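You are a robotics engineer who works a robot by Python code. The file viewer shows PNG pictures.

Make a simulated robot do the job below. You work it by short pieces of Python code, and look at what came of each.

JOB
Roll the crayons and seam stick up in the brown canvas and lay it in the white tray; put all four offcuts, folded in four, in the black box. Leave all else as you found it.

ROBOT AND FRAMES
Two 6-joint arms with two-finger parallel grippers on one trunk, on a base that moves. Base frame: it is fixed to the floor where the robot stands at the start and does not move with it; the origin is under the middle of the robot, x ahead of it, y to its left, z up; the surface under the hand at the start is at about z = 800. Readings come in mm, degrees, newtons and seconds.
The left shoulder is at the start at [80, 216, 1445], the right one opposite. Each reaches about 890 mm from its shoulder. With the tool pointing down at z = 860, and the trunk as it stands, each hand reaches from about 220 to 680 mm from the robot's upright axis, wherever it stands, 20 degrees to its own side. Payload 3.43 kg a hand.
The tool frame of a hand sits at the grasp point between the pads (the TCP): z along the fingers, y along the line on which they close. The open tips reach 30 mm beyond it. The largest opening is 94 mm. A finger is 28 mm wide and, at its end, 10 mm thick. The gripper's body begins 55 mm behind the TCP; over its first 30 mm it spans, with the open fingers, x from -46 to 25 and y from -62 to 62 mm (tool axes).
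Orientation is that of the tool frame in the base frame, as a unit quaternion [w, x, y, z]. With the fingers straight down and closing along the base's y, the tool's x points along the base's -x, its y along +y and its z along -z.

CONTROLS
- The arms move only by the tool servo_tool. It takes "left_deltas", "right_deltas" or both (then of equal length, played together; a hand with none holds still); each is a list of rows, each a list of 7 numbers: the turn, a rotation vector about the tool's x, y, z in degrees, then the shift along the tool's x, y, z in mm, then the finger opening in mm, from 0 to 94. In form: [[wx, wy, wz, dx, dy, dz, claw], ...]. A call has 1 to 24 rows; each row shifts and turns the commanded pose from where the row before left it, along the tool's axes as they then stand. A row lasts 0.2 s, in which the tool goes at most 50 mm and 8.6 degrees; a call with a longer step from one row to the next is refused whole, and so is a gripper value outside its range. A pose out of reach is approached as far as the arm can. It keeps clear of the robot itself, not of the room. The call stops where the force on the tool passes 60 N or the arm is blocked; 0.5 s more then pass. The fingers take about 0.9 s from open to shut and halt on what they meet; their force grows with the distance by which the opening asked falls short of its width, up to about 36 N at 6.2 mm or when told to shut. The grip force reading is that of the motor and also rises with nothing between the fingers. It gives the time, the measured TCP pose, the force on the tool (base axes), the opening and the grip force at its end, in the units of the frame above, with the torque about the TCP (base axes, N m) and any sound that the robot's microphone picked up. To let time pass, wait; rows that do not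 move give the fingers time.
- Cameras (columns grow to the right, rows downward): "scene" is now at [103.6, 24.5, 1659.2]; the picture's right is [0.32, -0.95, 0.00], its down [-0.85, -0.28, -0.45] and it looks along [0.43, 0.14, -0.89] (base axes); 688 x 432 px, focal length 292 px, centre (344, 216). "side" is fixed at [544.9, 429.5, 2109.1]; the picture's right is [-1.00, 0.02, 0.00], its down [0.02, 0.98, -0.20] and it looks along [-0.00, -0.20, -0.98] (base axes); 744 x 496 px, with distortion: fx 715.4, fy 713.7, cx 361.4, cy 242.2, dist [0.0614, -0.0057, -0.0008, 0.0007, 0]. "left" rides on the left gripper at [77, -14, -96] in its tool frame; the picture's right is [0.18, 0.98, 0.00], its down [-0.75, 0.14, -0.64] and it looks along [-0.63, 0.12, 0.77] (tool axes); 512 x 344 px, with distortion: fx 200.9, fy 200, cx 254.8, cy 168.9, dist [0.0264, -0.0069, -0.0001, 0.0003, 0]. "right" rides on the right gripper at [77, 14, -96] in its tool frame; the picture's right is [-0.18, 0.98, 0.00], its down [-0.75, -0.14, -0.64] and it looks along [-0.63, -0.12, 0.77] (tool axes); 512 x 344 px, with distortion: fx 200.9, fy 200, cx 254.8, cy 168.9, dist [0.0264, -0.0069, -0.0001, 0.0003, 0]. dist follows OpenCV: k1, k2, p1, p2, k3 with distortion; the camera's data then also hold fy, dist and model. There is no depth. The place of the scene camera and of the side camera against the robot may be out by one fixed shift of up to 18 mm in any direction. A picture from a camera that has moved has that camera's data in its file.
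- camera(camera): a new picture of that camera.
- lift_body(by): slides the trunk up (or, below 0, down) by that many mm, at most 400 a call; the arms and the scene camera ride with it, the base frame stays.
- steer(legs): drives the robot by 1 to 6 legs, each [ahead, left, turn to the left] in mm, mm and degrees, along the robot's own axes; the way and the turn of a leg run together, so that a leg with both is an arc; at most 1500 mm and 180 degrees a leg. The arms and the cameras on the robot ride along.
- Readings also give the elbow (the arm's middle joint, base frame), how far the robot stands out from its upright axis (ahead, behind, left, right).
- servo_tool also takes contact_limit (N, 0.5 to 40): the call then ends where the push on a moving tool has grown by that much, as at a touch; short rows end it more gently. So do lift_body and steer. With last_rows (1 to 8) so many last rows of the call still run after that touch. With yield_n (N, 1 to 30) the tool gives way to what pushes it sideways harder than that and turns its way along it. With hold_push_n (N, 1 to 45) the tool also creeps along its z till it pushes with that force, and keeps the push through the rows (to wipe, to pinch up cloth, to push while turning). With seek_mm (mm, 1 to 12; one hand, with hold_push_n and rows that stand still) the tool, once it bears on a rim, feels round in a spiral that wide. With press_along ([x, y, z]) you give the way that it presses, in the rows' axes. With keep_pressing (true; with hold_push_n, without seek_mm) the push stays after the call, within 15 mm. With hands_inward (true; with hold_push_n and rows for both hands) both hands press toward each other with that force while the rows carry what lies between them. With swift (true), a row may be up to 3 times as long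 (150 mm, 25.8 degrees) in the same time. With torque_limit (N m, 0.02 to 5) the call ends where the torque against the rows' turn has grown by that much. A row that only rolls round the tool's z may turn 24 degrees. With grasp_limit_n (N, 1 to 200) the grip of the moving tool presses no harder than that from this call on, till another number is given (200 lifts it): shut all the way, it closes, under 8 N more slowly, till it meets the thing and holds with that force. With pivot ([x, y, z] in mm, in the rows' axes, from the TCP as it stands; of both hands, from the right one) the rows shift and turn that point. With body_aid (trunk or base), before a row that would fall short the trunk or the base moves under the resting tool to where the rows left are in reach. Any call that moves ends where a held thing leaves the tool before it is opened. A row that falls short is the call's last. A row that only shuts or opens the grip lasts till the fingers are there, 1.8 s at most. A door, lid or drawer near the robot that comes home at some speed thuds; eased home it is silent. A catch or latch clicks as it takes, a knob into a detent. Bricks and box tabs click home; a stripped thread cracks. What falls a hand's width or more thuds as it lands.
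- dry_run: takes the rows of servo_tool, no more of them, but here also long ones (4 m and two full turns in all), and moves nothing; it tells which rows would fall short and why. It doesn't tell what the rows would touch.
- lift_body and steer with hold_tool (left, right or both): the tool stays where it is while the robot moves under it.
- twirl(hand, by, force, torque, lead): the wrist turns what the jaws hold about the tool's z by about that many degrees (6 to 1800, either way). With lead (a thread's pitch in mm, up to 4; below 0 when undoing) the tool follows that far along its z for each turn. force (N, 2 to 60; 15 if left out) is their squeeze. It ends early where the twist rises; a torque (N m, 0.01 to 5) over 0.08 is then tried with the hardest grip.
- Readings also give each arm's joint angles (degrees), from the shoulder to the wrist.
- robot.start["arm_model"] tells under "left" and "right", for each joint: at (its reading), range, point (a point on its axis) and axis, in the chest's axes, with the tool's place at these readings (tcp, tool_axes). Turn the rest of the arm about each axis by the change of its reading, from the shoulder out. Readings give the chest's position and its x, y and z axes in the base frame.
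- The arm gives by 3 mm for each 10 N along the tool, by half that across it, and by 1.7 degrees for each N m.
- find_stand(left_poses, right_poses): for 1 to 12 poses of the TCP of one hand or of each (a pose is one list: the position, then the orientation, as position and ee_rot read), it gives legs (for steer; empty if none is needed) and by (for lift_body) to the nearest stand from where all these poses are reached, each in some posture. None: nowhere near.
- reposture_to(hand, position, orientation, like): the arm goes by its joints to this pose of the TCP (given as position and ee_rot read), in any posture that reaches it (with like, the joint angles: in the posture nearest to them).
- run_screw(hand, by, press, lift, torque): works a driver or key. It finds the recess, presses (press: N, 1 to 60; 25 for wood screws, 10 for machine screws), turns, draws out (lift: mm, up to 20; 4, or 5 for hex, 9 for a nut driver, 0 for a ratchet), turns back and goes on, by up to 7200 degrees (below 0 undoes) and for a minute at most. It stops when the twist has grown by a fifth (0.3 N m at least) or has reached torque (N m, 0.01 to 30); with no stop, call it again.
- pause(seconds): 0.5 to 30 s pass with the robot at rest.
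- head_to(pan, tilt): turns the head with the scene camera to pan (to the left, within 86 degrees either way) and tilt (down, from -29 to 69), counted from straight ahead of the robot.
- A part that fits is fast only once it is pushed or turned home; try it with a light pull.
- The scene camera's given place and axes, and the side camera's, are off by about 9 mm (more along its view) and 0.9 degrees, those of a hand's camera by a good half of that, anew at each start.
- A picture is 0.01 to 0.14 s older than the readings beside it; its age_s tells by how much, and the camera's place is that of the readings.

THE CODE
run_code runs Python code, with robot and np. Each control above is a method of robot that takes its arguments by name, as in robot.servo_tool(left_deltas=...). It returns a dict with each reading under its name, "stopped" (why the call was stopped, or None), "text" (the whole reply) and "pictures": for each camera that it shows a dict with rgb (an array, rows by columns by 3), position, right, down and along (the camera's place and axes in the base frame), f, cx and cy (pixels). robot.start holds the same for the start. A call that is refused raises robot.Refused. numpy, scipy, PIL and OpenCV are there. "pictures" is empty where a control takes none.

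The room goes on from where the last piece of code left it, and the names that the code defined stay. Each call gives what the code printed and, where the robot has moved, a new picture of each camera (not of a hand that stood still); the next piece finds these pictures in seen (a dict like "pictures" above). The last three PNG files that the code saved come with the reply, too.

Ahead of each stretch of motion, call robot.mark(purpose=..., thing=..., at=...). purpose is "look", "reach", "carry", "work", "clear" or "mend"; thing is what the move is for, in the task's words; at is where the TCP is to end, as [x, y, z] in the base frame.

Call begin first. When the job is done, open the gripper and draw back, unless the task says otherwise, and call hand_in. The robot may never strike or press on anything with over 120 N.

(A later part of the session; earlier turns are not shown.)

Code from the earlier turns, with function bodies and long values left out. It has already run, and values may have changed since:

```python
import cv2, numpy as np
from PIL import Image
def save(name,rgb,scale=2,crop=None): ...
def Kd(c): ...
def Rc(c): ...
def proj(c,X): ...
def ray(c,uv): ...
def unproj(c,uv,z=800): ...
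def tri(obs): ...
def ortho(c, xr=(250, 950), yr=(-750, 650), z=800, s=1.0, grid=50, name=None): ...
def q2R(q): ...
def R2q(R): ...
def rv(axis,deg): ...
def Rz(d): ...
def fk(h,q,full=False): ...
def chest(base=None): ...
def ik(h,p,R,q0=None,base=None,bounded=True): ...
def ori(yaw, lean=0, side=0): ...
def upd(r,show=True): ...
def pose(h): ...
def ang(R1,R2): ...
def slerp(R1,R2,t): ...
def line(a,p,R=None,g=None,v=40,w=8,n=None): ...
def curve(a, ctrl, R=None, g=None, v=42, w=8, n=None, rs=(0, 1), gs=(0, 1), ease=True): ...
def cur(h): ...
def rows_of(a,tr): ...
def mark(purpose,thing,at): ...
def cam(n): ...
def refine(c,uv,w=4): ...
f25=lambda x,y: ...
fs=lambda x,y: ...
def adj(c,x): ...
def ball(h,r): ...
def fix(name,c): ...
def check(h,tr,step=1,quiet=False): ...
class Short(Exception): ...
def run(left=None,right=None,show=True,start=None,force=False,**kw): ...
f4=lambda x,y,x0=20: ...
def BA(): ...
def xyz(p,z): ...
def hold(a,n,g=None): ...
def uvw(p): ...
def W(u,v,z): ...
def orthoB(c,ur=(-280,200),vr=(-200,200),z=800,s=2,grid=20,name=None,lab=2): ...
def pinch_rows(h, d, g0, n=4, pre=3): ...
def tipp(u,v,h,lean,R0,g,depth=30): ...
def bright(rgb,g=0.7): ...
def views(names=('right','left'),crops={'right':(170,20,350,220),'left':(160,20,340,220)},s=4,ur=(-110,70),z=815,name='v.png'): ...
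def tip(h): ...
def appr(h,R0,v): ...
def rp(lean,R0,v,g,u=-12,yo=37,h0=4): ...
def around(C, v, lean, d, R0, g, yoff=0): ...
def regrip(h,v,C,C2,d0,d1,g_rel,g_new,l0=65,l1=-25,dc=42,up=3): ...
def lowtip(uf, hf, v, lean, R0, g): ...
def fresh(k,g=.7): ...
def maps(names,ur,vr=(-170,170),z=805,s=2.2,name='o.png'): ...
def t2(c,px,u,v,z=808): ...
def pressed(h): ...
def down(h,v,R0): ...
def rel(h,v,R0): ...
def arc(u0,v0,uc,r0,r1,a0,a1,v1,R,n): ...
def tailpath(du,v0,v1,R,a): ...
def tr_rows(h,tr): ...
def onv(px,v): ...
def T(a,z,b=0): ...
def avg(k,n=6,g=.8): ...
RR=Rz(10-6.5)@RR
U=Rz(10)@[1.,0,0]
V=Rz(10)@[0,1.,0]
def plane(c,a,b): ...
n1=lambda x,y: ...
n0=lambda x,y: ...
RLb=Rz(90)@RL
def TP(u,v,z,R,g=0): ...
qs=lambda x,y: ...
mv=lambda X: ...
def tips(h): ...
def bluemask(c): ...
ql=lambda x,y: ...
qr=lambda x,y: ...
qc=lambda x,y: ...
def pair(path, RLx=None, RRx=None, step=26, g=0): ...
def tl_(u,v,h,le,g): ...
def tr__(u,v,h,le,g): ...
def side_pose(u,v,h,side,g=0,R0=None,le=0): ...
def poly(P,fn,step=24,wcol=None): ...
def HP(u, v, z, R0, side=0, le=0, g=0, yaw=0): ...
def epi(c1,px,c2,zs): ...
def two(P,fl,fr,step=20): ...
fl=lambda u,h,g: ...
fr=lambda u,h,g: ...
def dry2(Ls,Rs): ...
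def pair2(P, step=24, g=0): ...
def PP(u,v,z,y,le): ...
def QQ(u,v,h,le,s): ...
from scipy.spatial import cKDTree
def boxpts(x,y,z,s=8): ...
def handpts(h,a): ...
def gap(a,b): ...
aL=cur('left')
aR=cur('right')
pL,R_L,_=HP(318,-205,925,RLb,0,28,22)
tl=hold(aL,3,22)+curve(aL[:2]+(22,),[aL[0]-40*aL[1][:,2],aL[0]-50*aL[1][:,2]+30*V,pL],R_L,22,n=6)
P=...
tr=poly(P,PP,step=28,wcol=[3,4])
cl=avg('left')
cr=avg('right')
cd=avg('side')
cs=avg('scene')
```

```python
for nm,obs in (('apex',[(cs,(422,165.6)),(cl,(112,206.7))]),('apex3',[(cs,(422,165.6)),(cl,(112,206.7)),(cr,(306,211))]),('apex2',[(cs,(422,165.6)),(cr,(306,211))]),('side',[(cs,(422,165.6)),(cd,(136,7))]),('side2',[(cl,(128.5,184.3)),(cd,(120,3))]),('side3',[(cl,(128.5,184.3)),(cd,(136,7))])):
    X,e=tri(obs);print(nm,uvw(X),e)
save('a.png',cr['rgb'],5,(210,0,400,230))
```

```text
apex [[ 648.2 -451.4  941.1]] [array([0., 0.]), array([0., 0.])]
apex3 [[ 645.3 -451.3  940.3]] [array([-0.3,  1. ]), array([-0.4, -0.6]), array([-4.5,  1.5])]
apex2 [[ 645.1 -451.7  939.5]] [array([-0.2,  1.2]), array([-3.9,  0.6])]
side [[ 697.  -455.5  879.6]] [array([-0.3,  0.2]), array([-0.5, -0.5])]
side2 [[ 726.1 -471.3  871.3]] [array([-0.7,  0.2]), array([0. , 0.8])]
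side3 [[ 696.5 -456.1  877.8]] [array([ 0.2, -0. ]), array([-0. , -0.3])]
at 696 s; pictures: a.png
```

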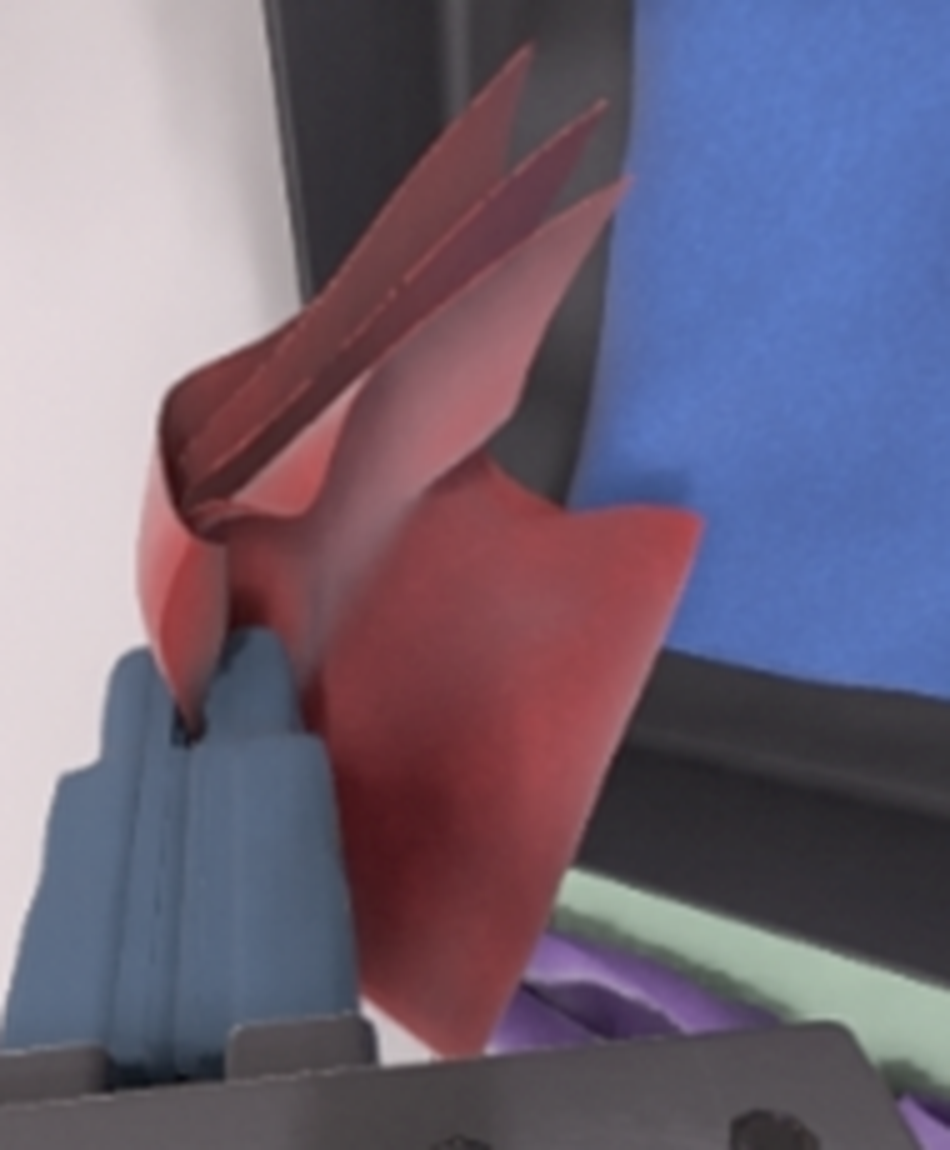

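```python
def Q2(u,v,z,le,s=0): return HP(u,v,z,RR,s,le,0)
P=[(680,-522,950,40),(682,-508,942,40),(680,-508,930,40),(672,-532,914,40),(656,-546,890,39)]
tr=poly(P,Q2,step=11,wcol=[3])
check('right',tr)
mark('carry','red offcut',tr[-1][0])
run(right=tr)
cl=avg('left');cr=avg('right');cd=avg('side');cs=avg('scene')
save('a.png',cs['rgb'],8,(390,140,500,240))
save('b.png',cl['rgb'],7,(20,110,160,230));save('c.png',cr['rgb'],2);print(tip('right'))
```

```text
check right n 9 err 0.0 jump 1 end [-10.   13.2  81.8  -7.6 -56.7 -77.9] J6min -63 J4min 82
t=698.1 stop=None
  left p=[500.9 -95.2 950.9] F=[-2.8  0.5  2.5] open=22.0 gf=0.1
  right p=[ 888.8 -373.2  913.1] F=[-0.6  0.3 -1.1] open=2.9 gf=4.8
   > right joints allow a turn about the tool's z of: [250.0, -90.0]
  err right [-0.5 -0.1 -0.2] 0.3 deg
[ 655.6 -546.1   89.9]
at 698 s; pictures: scene, right, side, a.png, b.png, c.png
```

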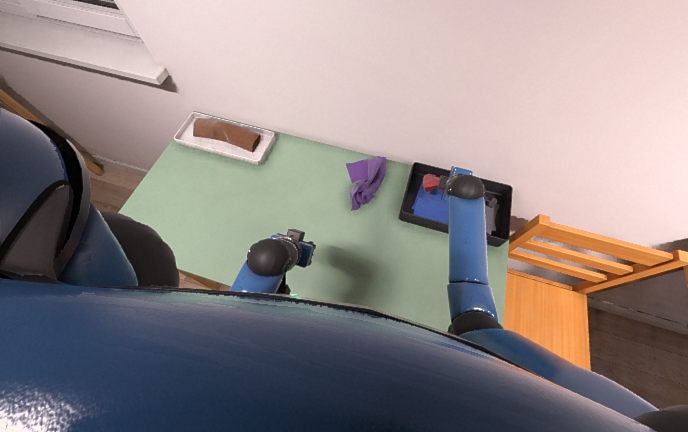

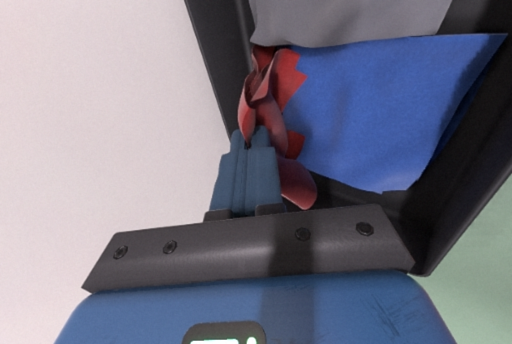

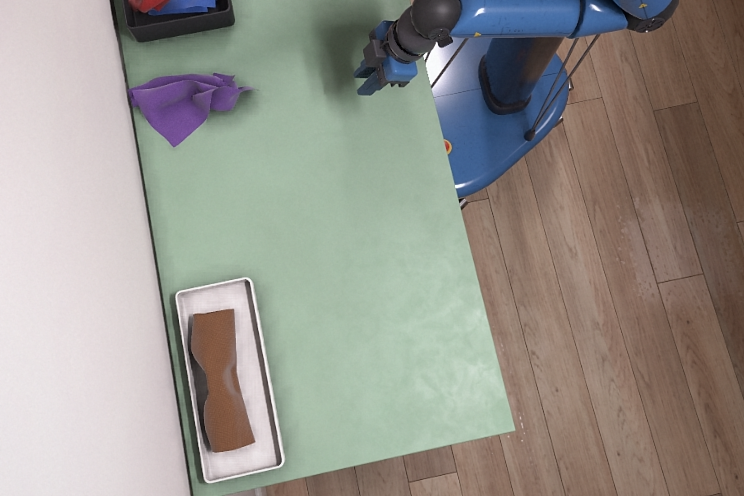

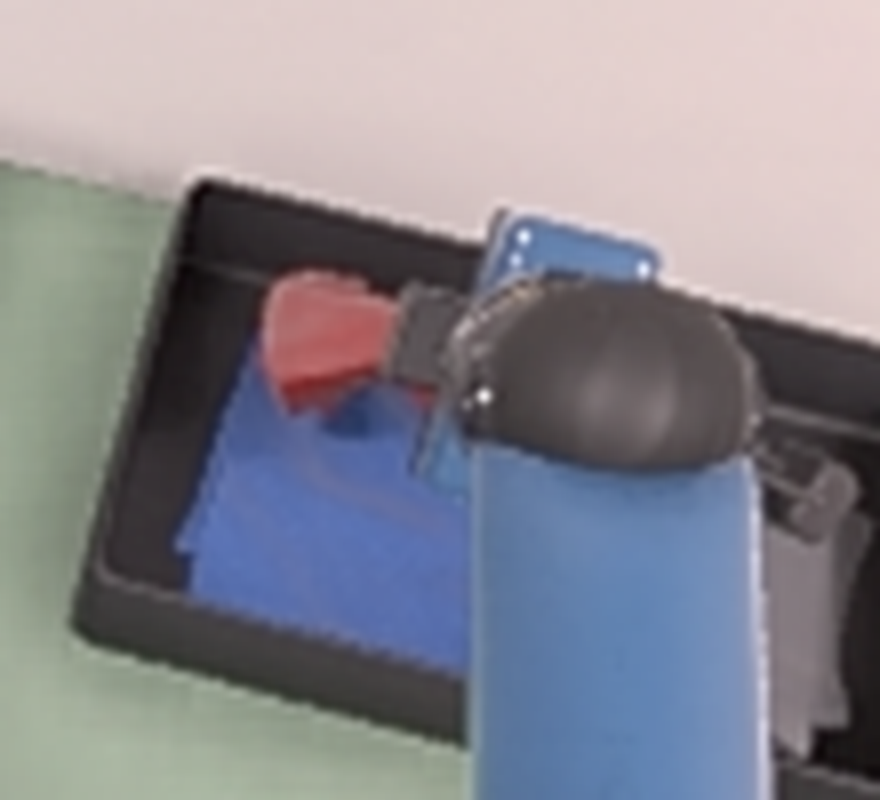

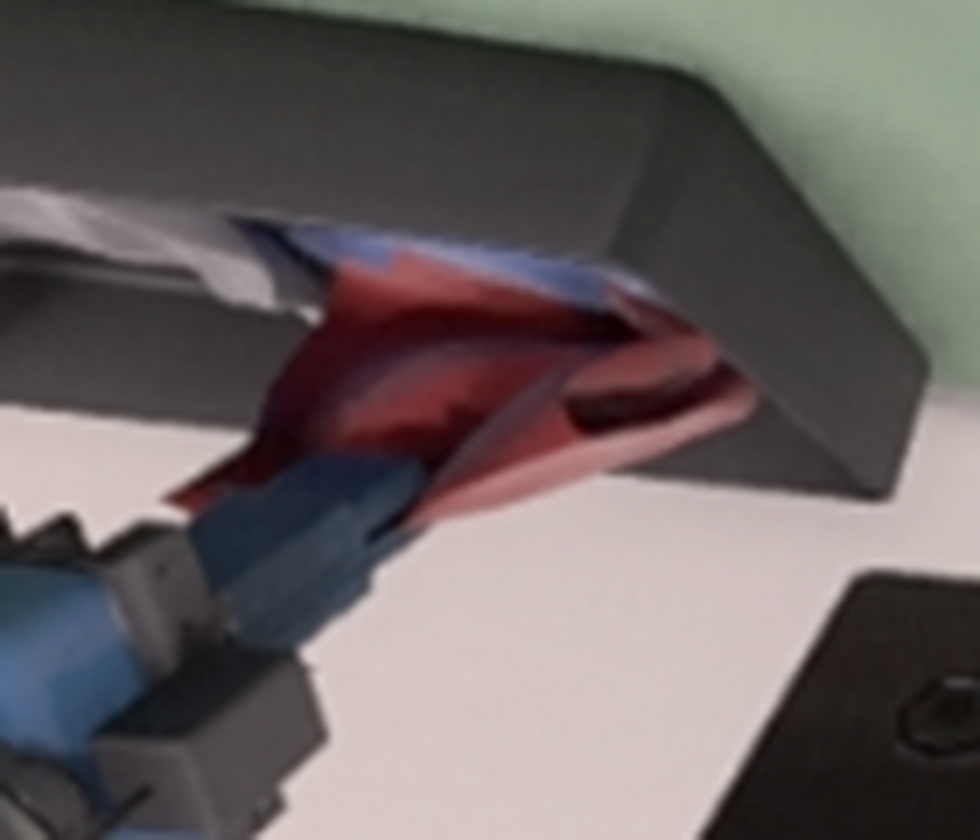

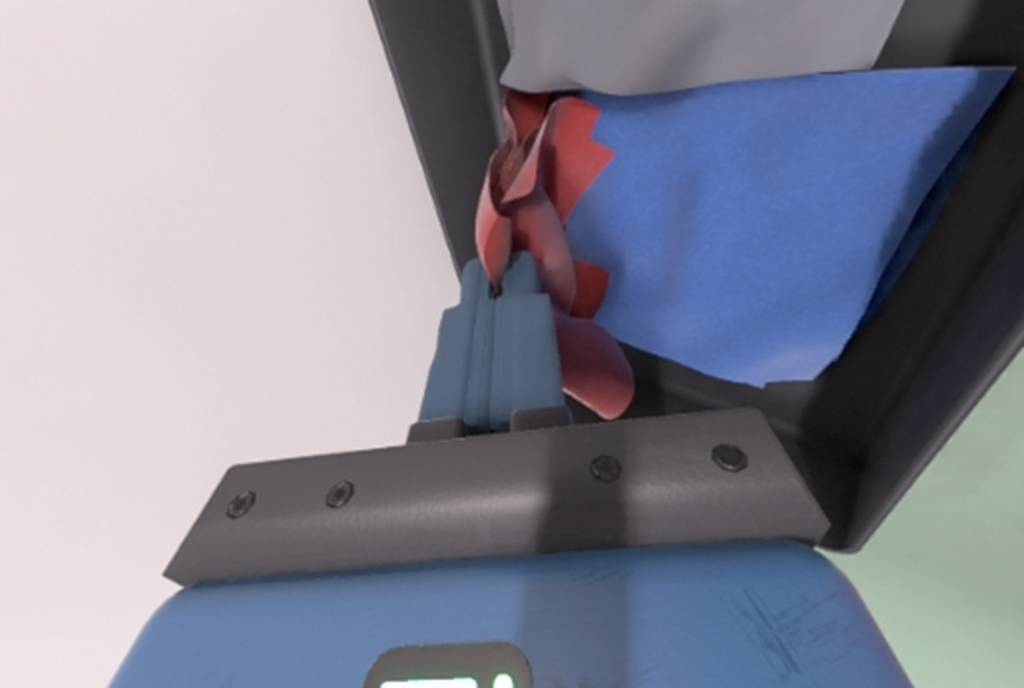

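```python
def Q3(u,v,z,y,le,s):
    R=rv(V,-le)@rv(U,-s)@Rz(y)@RR
    return (W(u,v,z)-30*R[:,2],R,0)
P1=[(656,-546,890,0,39,0),(660,-535,945,0,36,0),(648,-510,990,-15,30,-4),(625,-440,995,-60,18,-14),(614,-395,975,-88,11,-20),(612,-388,925,-90,10,-22)]
P2=[(612,-388,925,-90,10,-22),(612,-410,916,-90,10,-26),(612,-445,900,-90,10,-32),(612,-482,866,-90,10,-38),(612,-520,840,-90,9,-38),(612,-556,826,-90,8,-36)]
t1=poly(P1,Q3,step=28,wcol=[3,4,5]);t2=poly(P2,Q3,step=15,wcol=[3,4,5])
check('right',t1+t2)
print(robot.dry_run(right_deltas=rows_of(cur('right'),(t1+t2)[1::2]+[t2[-1]]))['text'])
for a in t2[::3]+[t2[-1]]:
    Pp=uvw(handpts('right',a));
    # clearance to the rim
    rim=np.vstack([np.c_[np.full(80,528),np.linspace(-738,-426,80),np.full(80,860)],np.c_[np.full(80,724),np.linspace(-738,-426,80),np.full(80,860)],np.c_[np.linspace(528,724,60),np.full(60,-426),np.full(60,860)],np.c_[np.linspace(528,724,60),np.full(60,-738),np.full(60,860)]])
    print(round(cKDTree(rim).query(Pp)[0].min()),ik('right',a[0],a[1],[-20,20,0,70,0,-80,10])[0])
```

```text
check right n 37 err 0.0 jump 7 end [  8.   30.8  43.8  38.  -76.  -20.5] J6min -93 J4min 44
every row is in reach
53 [-14.   26.4   0.   72.4  21.3 -83.5  12.4]
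41 [ -7.   24.7   0.   69.9  29.9 -81.7   3.3]
40 [ -1.3  25.1   0.   62.2  36.9 -78.9  -6.5]
56 [  3.2  27.2   0.   53.4  39.6 -77.2 -14.2]
45 [  6.9  29.9   0.   46.1  38.7 -76.3 -19.1]
41 [  8.   30.8   0.   43.8  38.  -76.  -20.5]
at 698 s; pictures: scene, side
```

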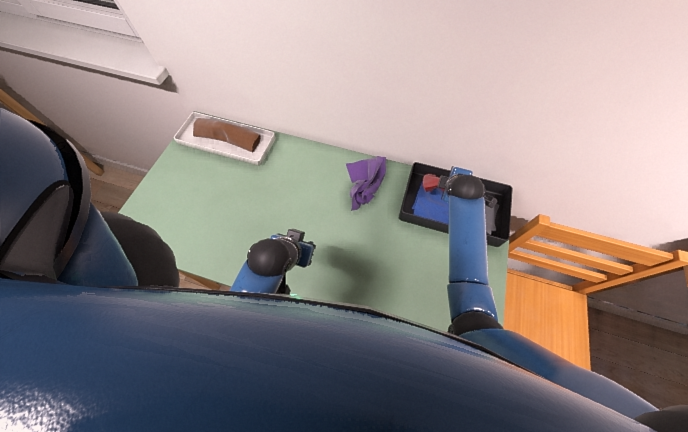

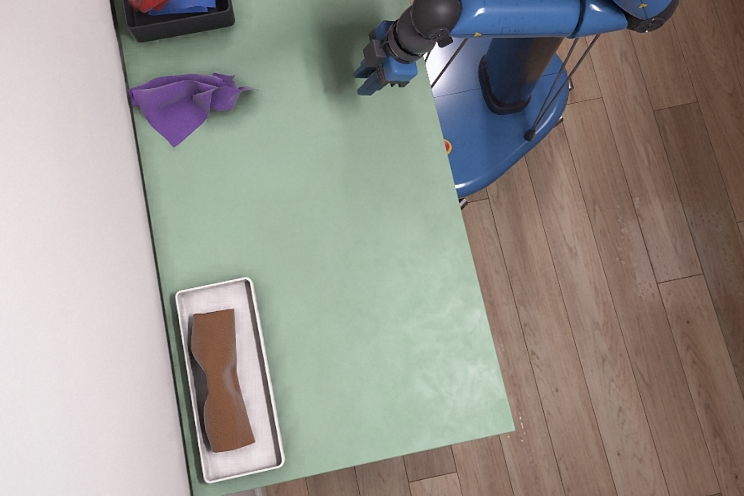

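```python
P1=[(656,-546,890,0,39,0),(660,-535,945,0,36,0),(648,-510,992,-15,30,-4),(625,-440,997,-60,18,-14),(614,-392,985,-88,11,-20),(612,-384,932,-90,10,-22)]
t1=poly(P1,Q3,step=26,wcol=[3,4,5])
mark('mend','red offcut',t1[-1][0])
run(right=t1)
cl=avg('left');cr=avg('right');cd=avg('side');cs=avg('scene')
save('a.png',np.hstack([cv2.resize(cs['rgb'][130:240,350:460],(660,660),interpolation=cv2.INTER_CUBIC),cv2.resize(cd['rgb'][0:110,120:230],(660,660),interpolation=cv2.INTER_CUBIC)]),1)
save('b.png',cl['rgb'],7,(90,110,230,230));save('c.png',cr['rgb'],2);print(tip('right'))
```

```text
t=703.5 stop=None
  left p=[501.2 -95.  950.8] F=[-2.9  0.4  2.5] open=22.0 gf=0.1
  right p=[ 833.8 -229.9  959.2] F=[ 0.8 -0.8  0.1] open=2.9 gf=4.5
   > right joints allow a turn about the tool's z of: [150.0, -180.0]
  err right [ 0.2 -0.1 -0.2] 0.1 deg
[ 612.2 -384.2  131.8]
at 704 s; pictures: scene, right, side, a.png, b.png, c.png
```

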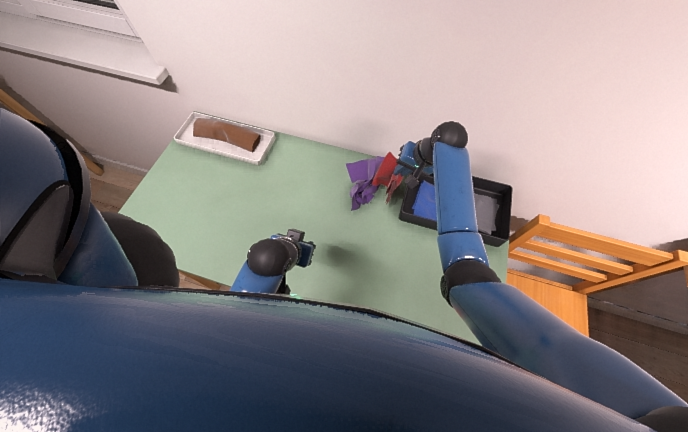

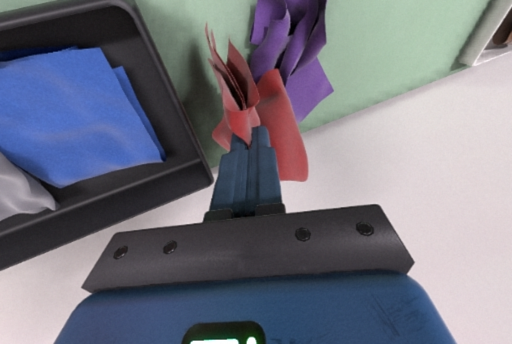

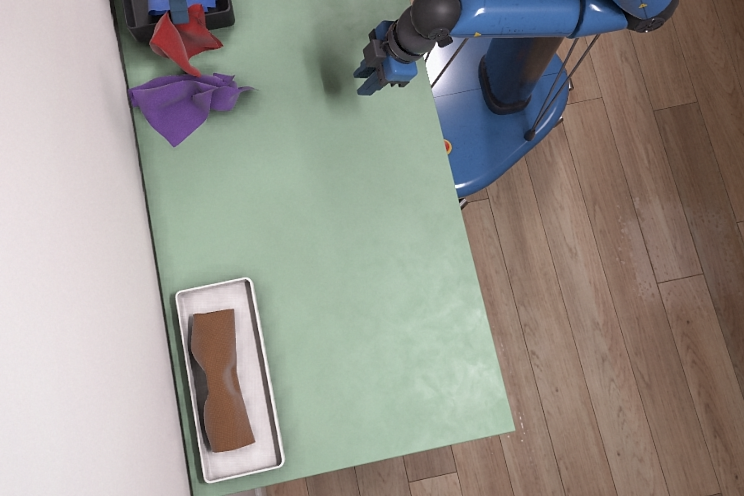

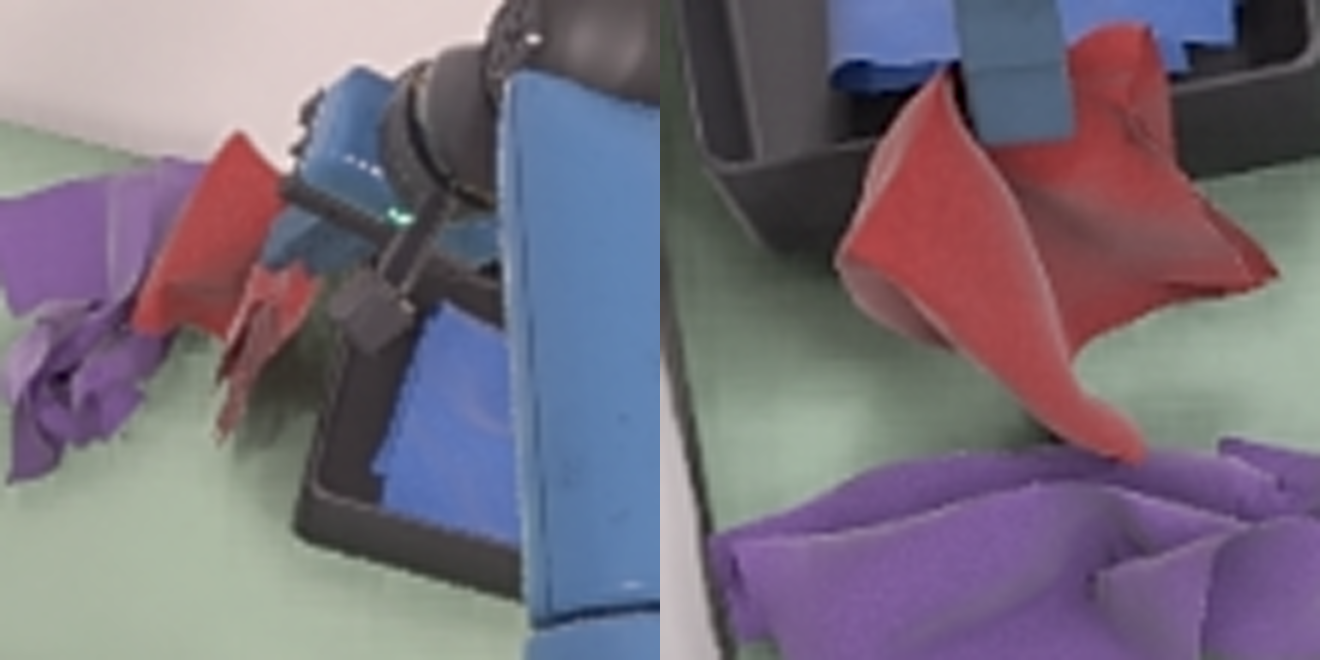

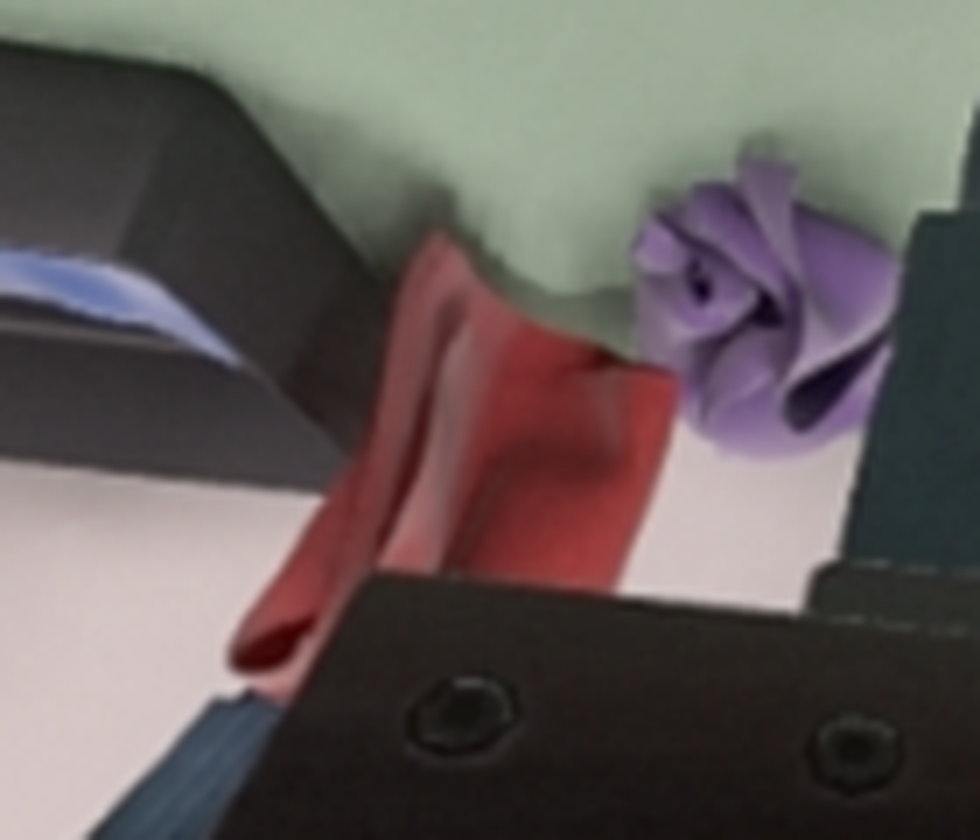

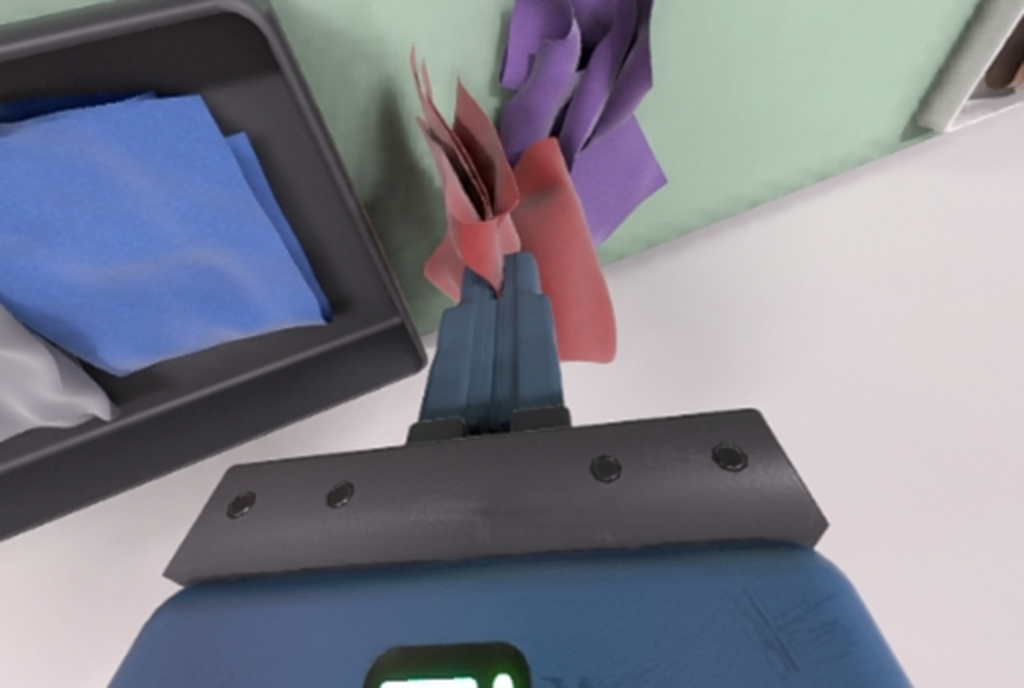

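```python
P2=[(612,-384,932,-90,10,-22),(612,-408,914,-90,7,-28),(612,-440,896,-90,4,-36),(612,-472,880,-90,3,-42)]
t2=poly(P2,Q3,step=13,wcol=[3,4,5])
check('right',t2);print([round(cKDTree(rim).query(uvw(handpts('right',a)))[0].min()) for a in t2])
mark('carry','red offcut',t2[-1][0])
run(right=t2)
def look3(cropS=(350,130,460,240),cropD=(120,0,230,110),cropL=(60,110,230,230)):
    global cl,cr,cd,cs
    cl=avg('left');cr=avg('right');cd=avg('side');cs=avg('scene')
    f=lambda c,b:cv2.resize(c['rgb'][b[1]:b[3],b[0]:b[2]],(660,int(660*(b[3]-b[1])/(b[2]-b[0]))),interpolation=cv2.INTER_CUBIC)
    A_,B_=f(cs,cropS),f(cd,cropD);h=min(len(A_),len(B_))
    save('a.png',np.hstack([A_[:h],B_[:h]]),1)
    save('b.png',cl['rgb'],1000/(cropL[2]-cropL[0]),cropL);save('c.png',cr['rgb'],2);print(tip('left'),tip('right'))
look3()
```

```text
check right n 8 err 0.0 jump 4 end [  0.8  30.6  51.9  42.5 -82.6  -7.6] J6min -85 J4min 52
[60, 49, 41, 37, 36, 38, 41, 46]
t=706.1 stop=None
  left p=[501.3 -95.3 950.8] F=[-2.1 -0.4  2.3] open=22.0 gf=0.0
  right p=[ 854.3 -324.3  902.7] F=[1.5 1.5 1.7] open=2.9 gf=4.0
   > right joints allow a turn about the tool's z of: [180.0, -160.0]
  err right [0.3 0.2 0.4] 0.3 deg
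[ 317.6 -205.   124.4] [ 612.2 -471.8   80.5]
at 707 s; pictures: scene, right, side, a.png, b.png, c.png
```

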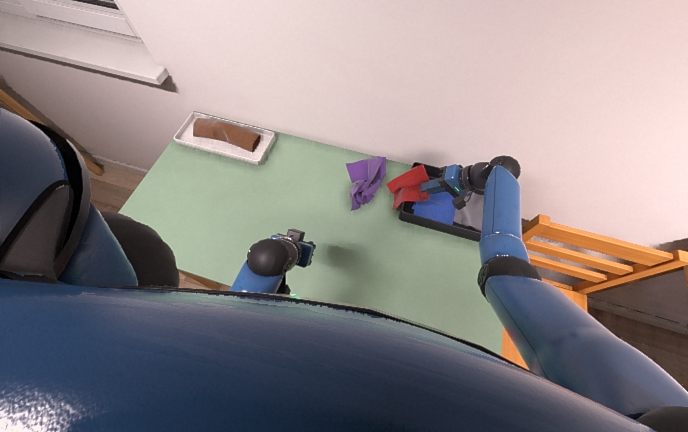

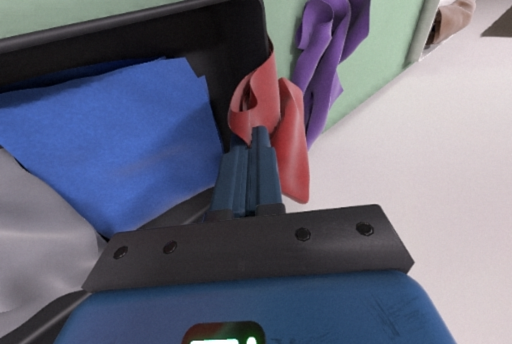

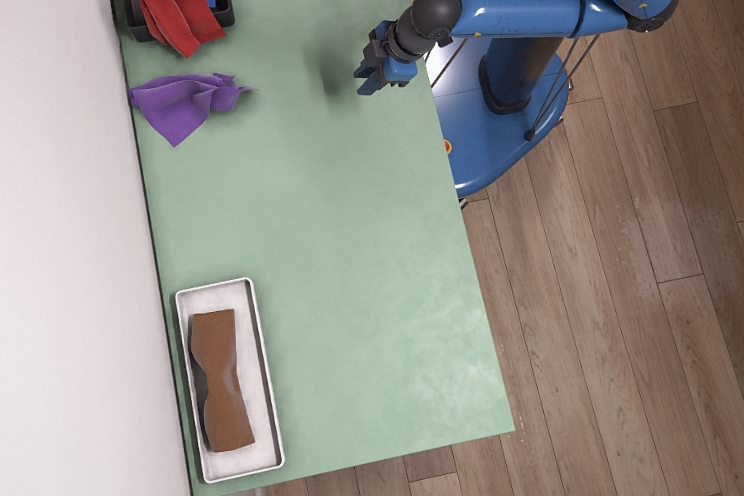

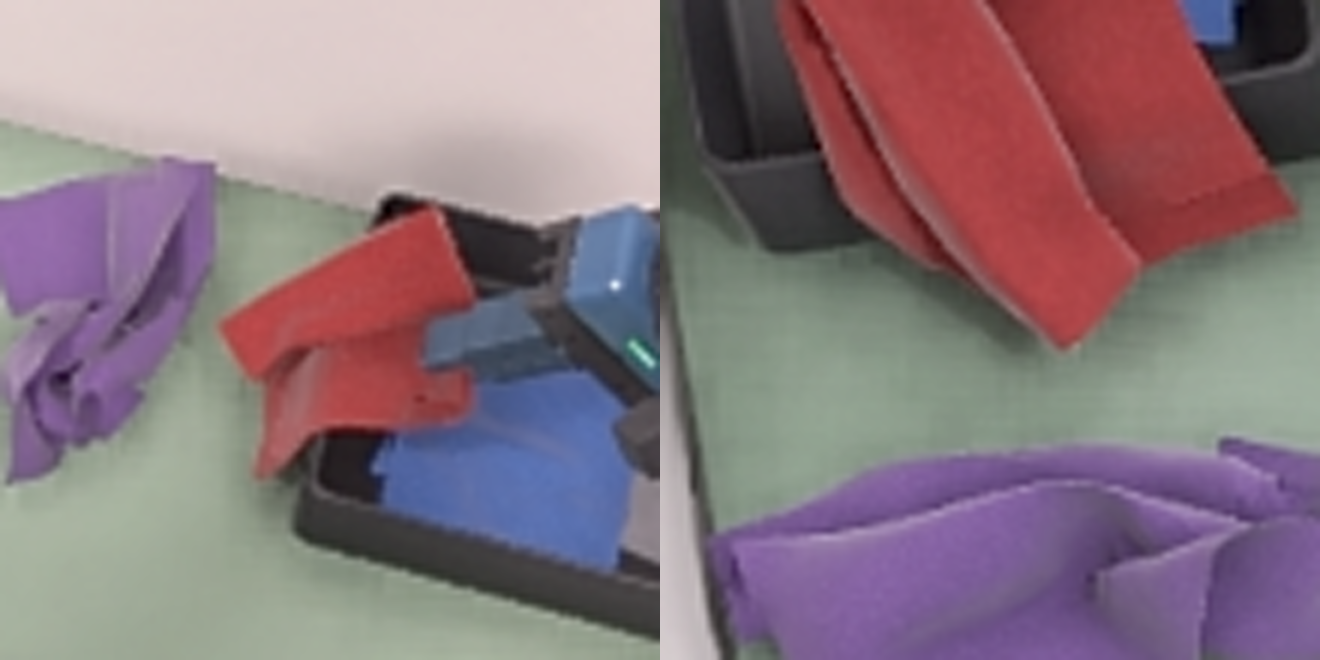

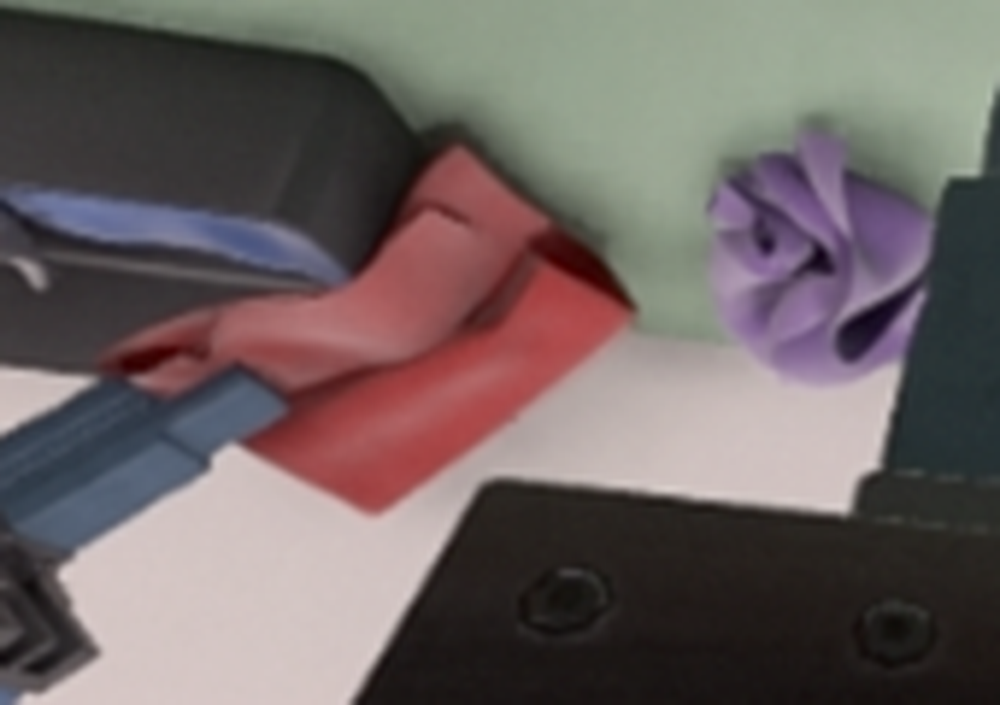

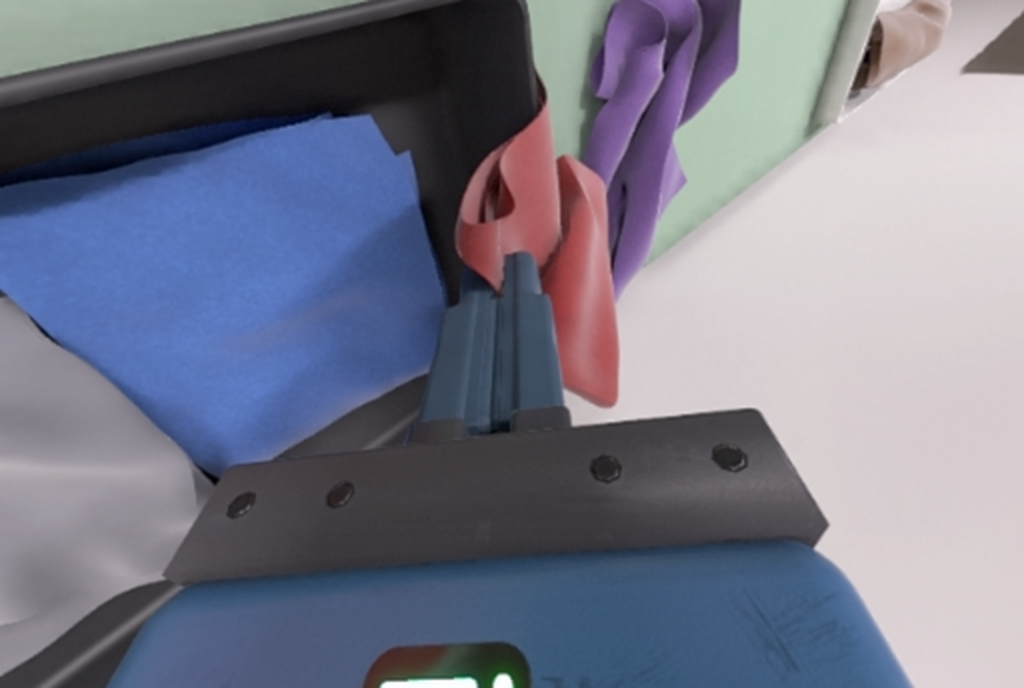

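```python
P2=[(612,-472,880,-90,3,-42),(614,-502,860,-90,3,-44),(616,-532,838,-90,3,-42),(617,-560,824,-90,3,-40)]
t2=poly(P2,Q3,step=13,wcol=[3,4,5])
check('right',t2);print([round(cKDTree(rim).query(uvw(handpts('right',a)))[0].min()) for a in t2], uvw(handpts('right',t2[-1]))[:,2].min())
print(robot.dry_run(right_deltas=rows_of(cur('right'),t2))['text'])
mark('carry','red offcut',t2[-1][0])
run(right=t2)
look3(cropS=(385,140,495,250))
```

```text
check right n 9 err 0.0 jump 8 end [  9.5  44.5  15.8  42.6 -71.2 -28.7] J6min -82 J4min 16
[51, 57, 63, 62, 60, 54, 50, 45, 41] 814.280602930097
every row is in reach
t=709.0 stop=None
  left p=[501.2 -95.2 950.8] F=[-1.6 -0.6  1.9] open=22.0 gf=0.0
  right p=[ 873.5 -409.6  846.8] F=[0.5 2.  0. ] open=2.9 gf=4.3
   > right joints allow a turn about the tool's z of: [200.0, -140.0]
  err right [-0.5 -0.  -0.1] 0.4 deg
[ 317.5 -204.9  124.4] [ 616.7 -560.    23.9]
at 709 s; pictures: scene, right, side, a.png, b.png, c.png
```

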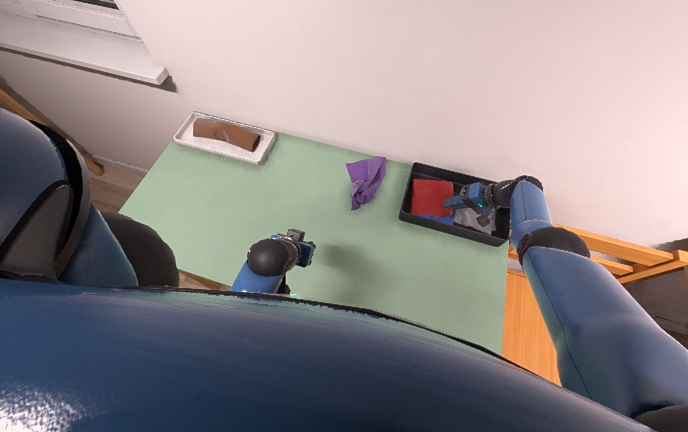

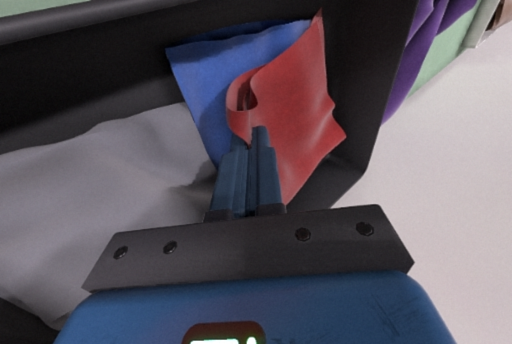

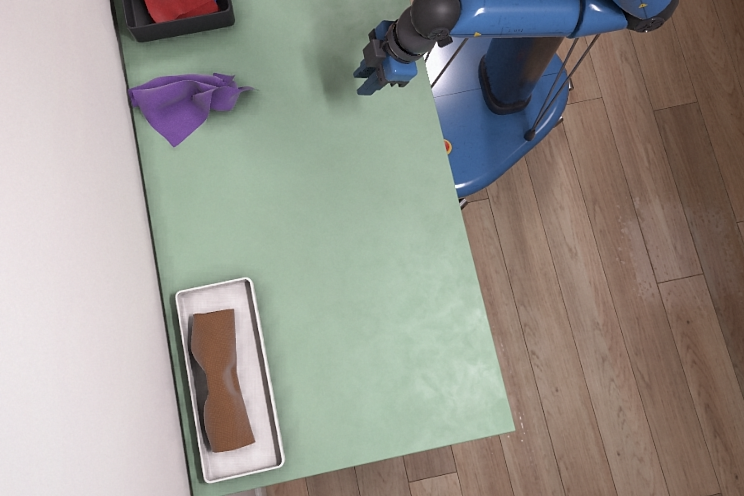

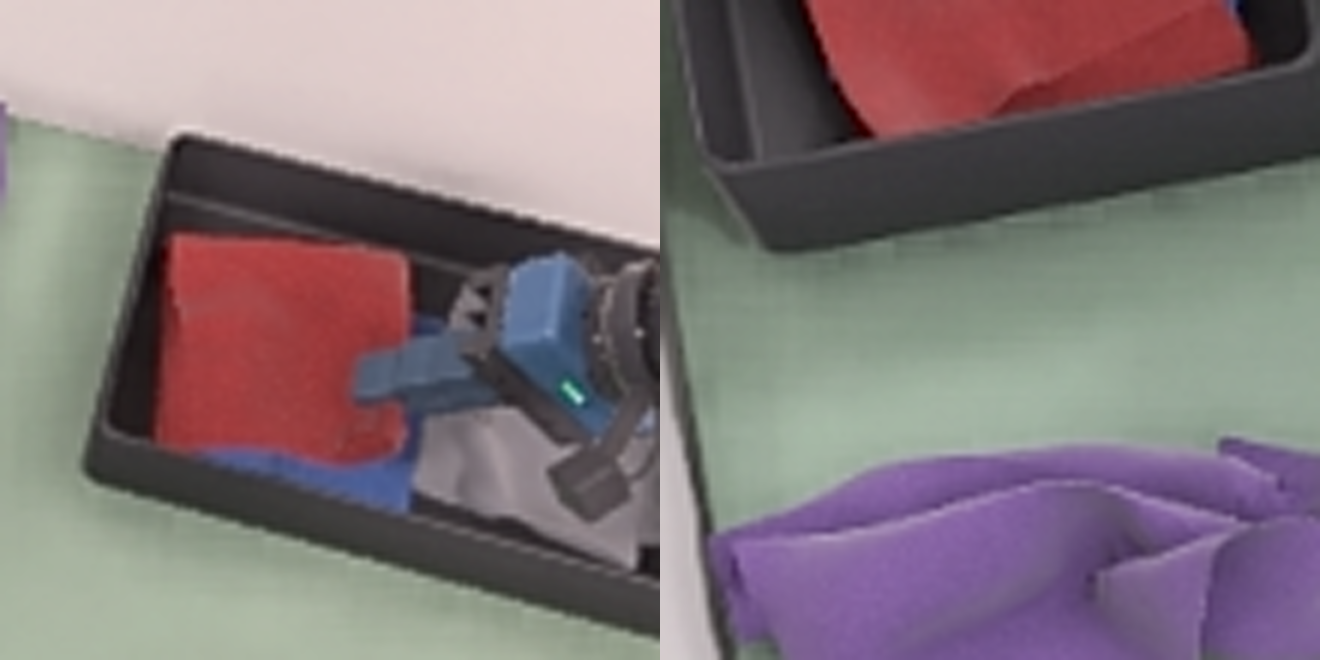

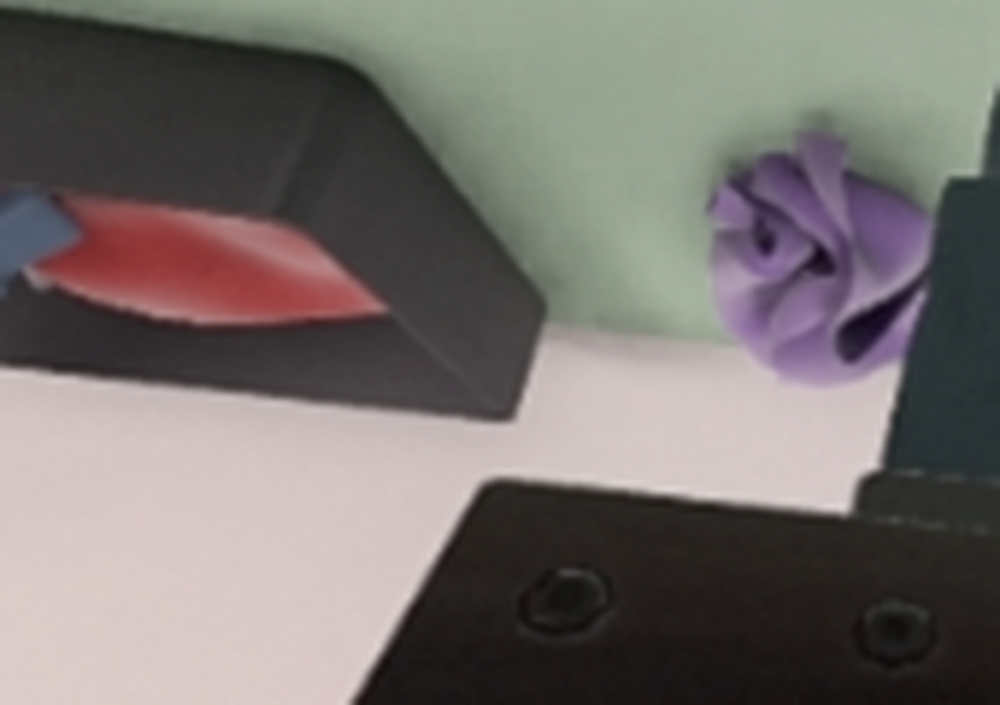

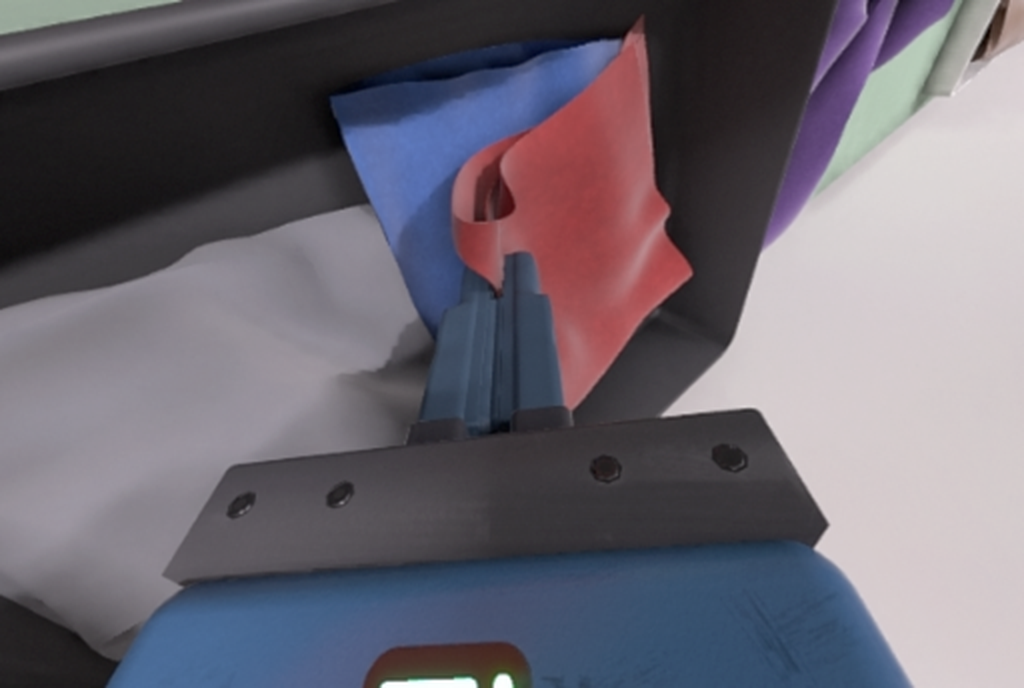

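```python
a=cur('right')
P2=[(617,-560,824,-90,3,-40),(614,-578,838,-90,5,-38),(608,-594,866,-90,8,-32),(595,-600,910,-85,12,-20),(570,-590,955,-75,15,-8)]
t2=[(p,R,20) for p,R,g in poly(P2,Q3,step=18,wcol=[3,4,5])]
t2=hold(a,4,20)+t2
check('right',t2);print([round(cKDTree(rim).query(uvw(handpts('right',a)))[0].min()) for a in t2])
d=robot.dry_run(right_deltas=rows_of(cur('right'),t2))['text'];print(d)
if 'every row is in reach' in d:
    mark('clear','red offcut',t2[-1][0])
    run(right=t2)
    look3(cropS=(385,140,495,250))
    Image.fromarray(np.hstack([orthoB(c,(520,740),(-620,-410),z=815,s=3,grid=10,lab=4) for c in (cr,cs)])).save('b.png')
```

```text
check right n 14 err 0.0 jump 15 end [  0.   14.7  99.2   8.1 -98.8 -13.7] J6min -99 J4min 20
[41, 41, 41, 41, 50, 54, 61, 65, 65, 68, 72, 78, 86, 95]
every row is in reach
t=712.7 stop=None
  left p=[500.9 -94.9 950.8] F=[-1.  -0.2  2.2] open=22.0 gf=0.2
  right p=[ 823.9 -433.6  983.8] F=[-0.6  0.4  0.1] open=19.8 gf=0.1
   > right joints allow a turn about the tool's z of: [180.0, -150.0]
  err right [-0.  -0.1  0.1] 0.5 deg
[ 317.3 -204.6  124.4] [ 569.7 -589.9  155.1]
at 713 s; pictures: scene, right, side, a.png, c.png, b.png
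```

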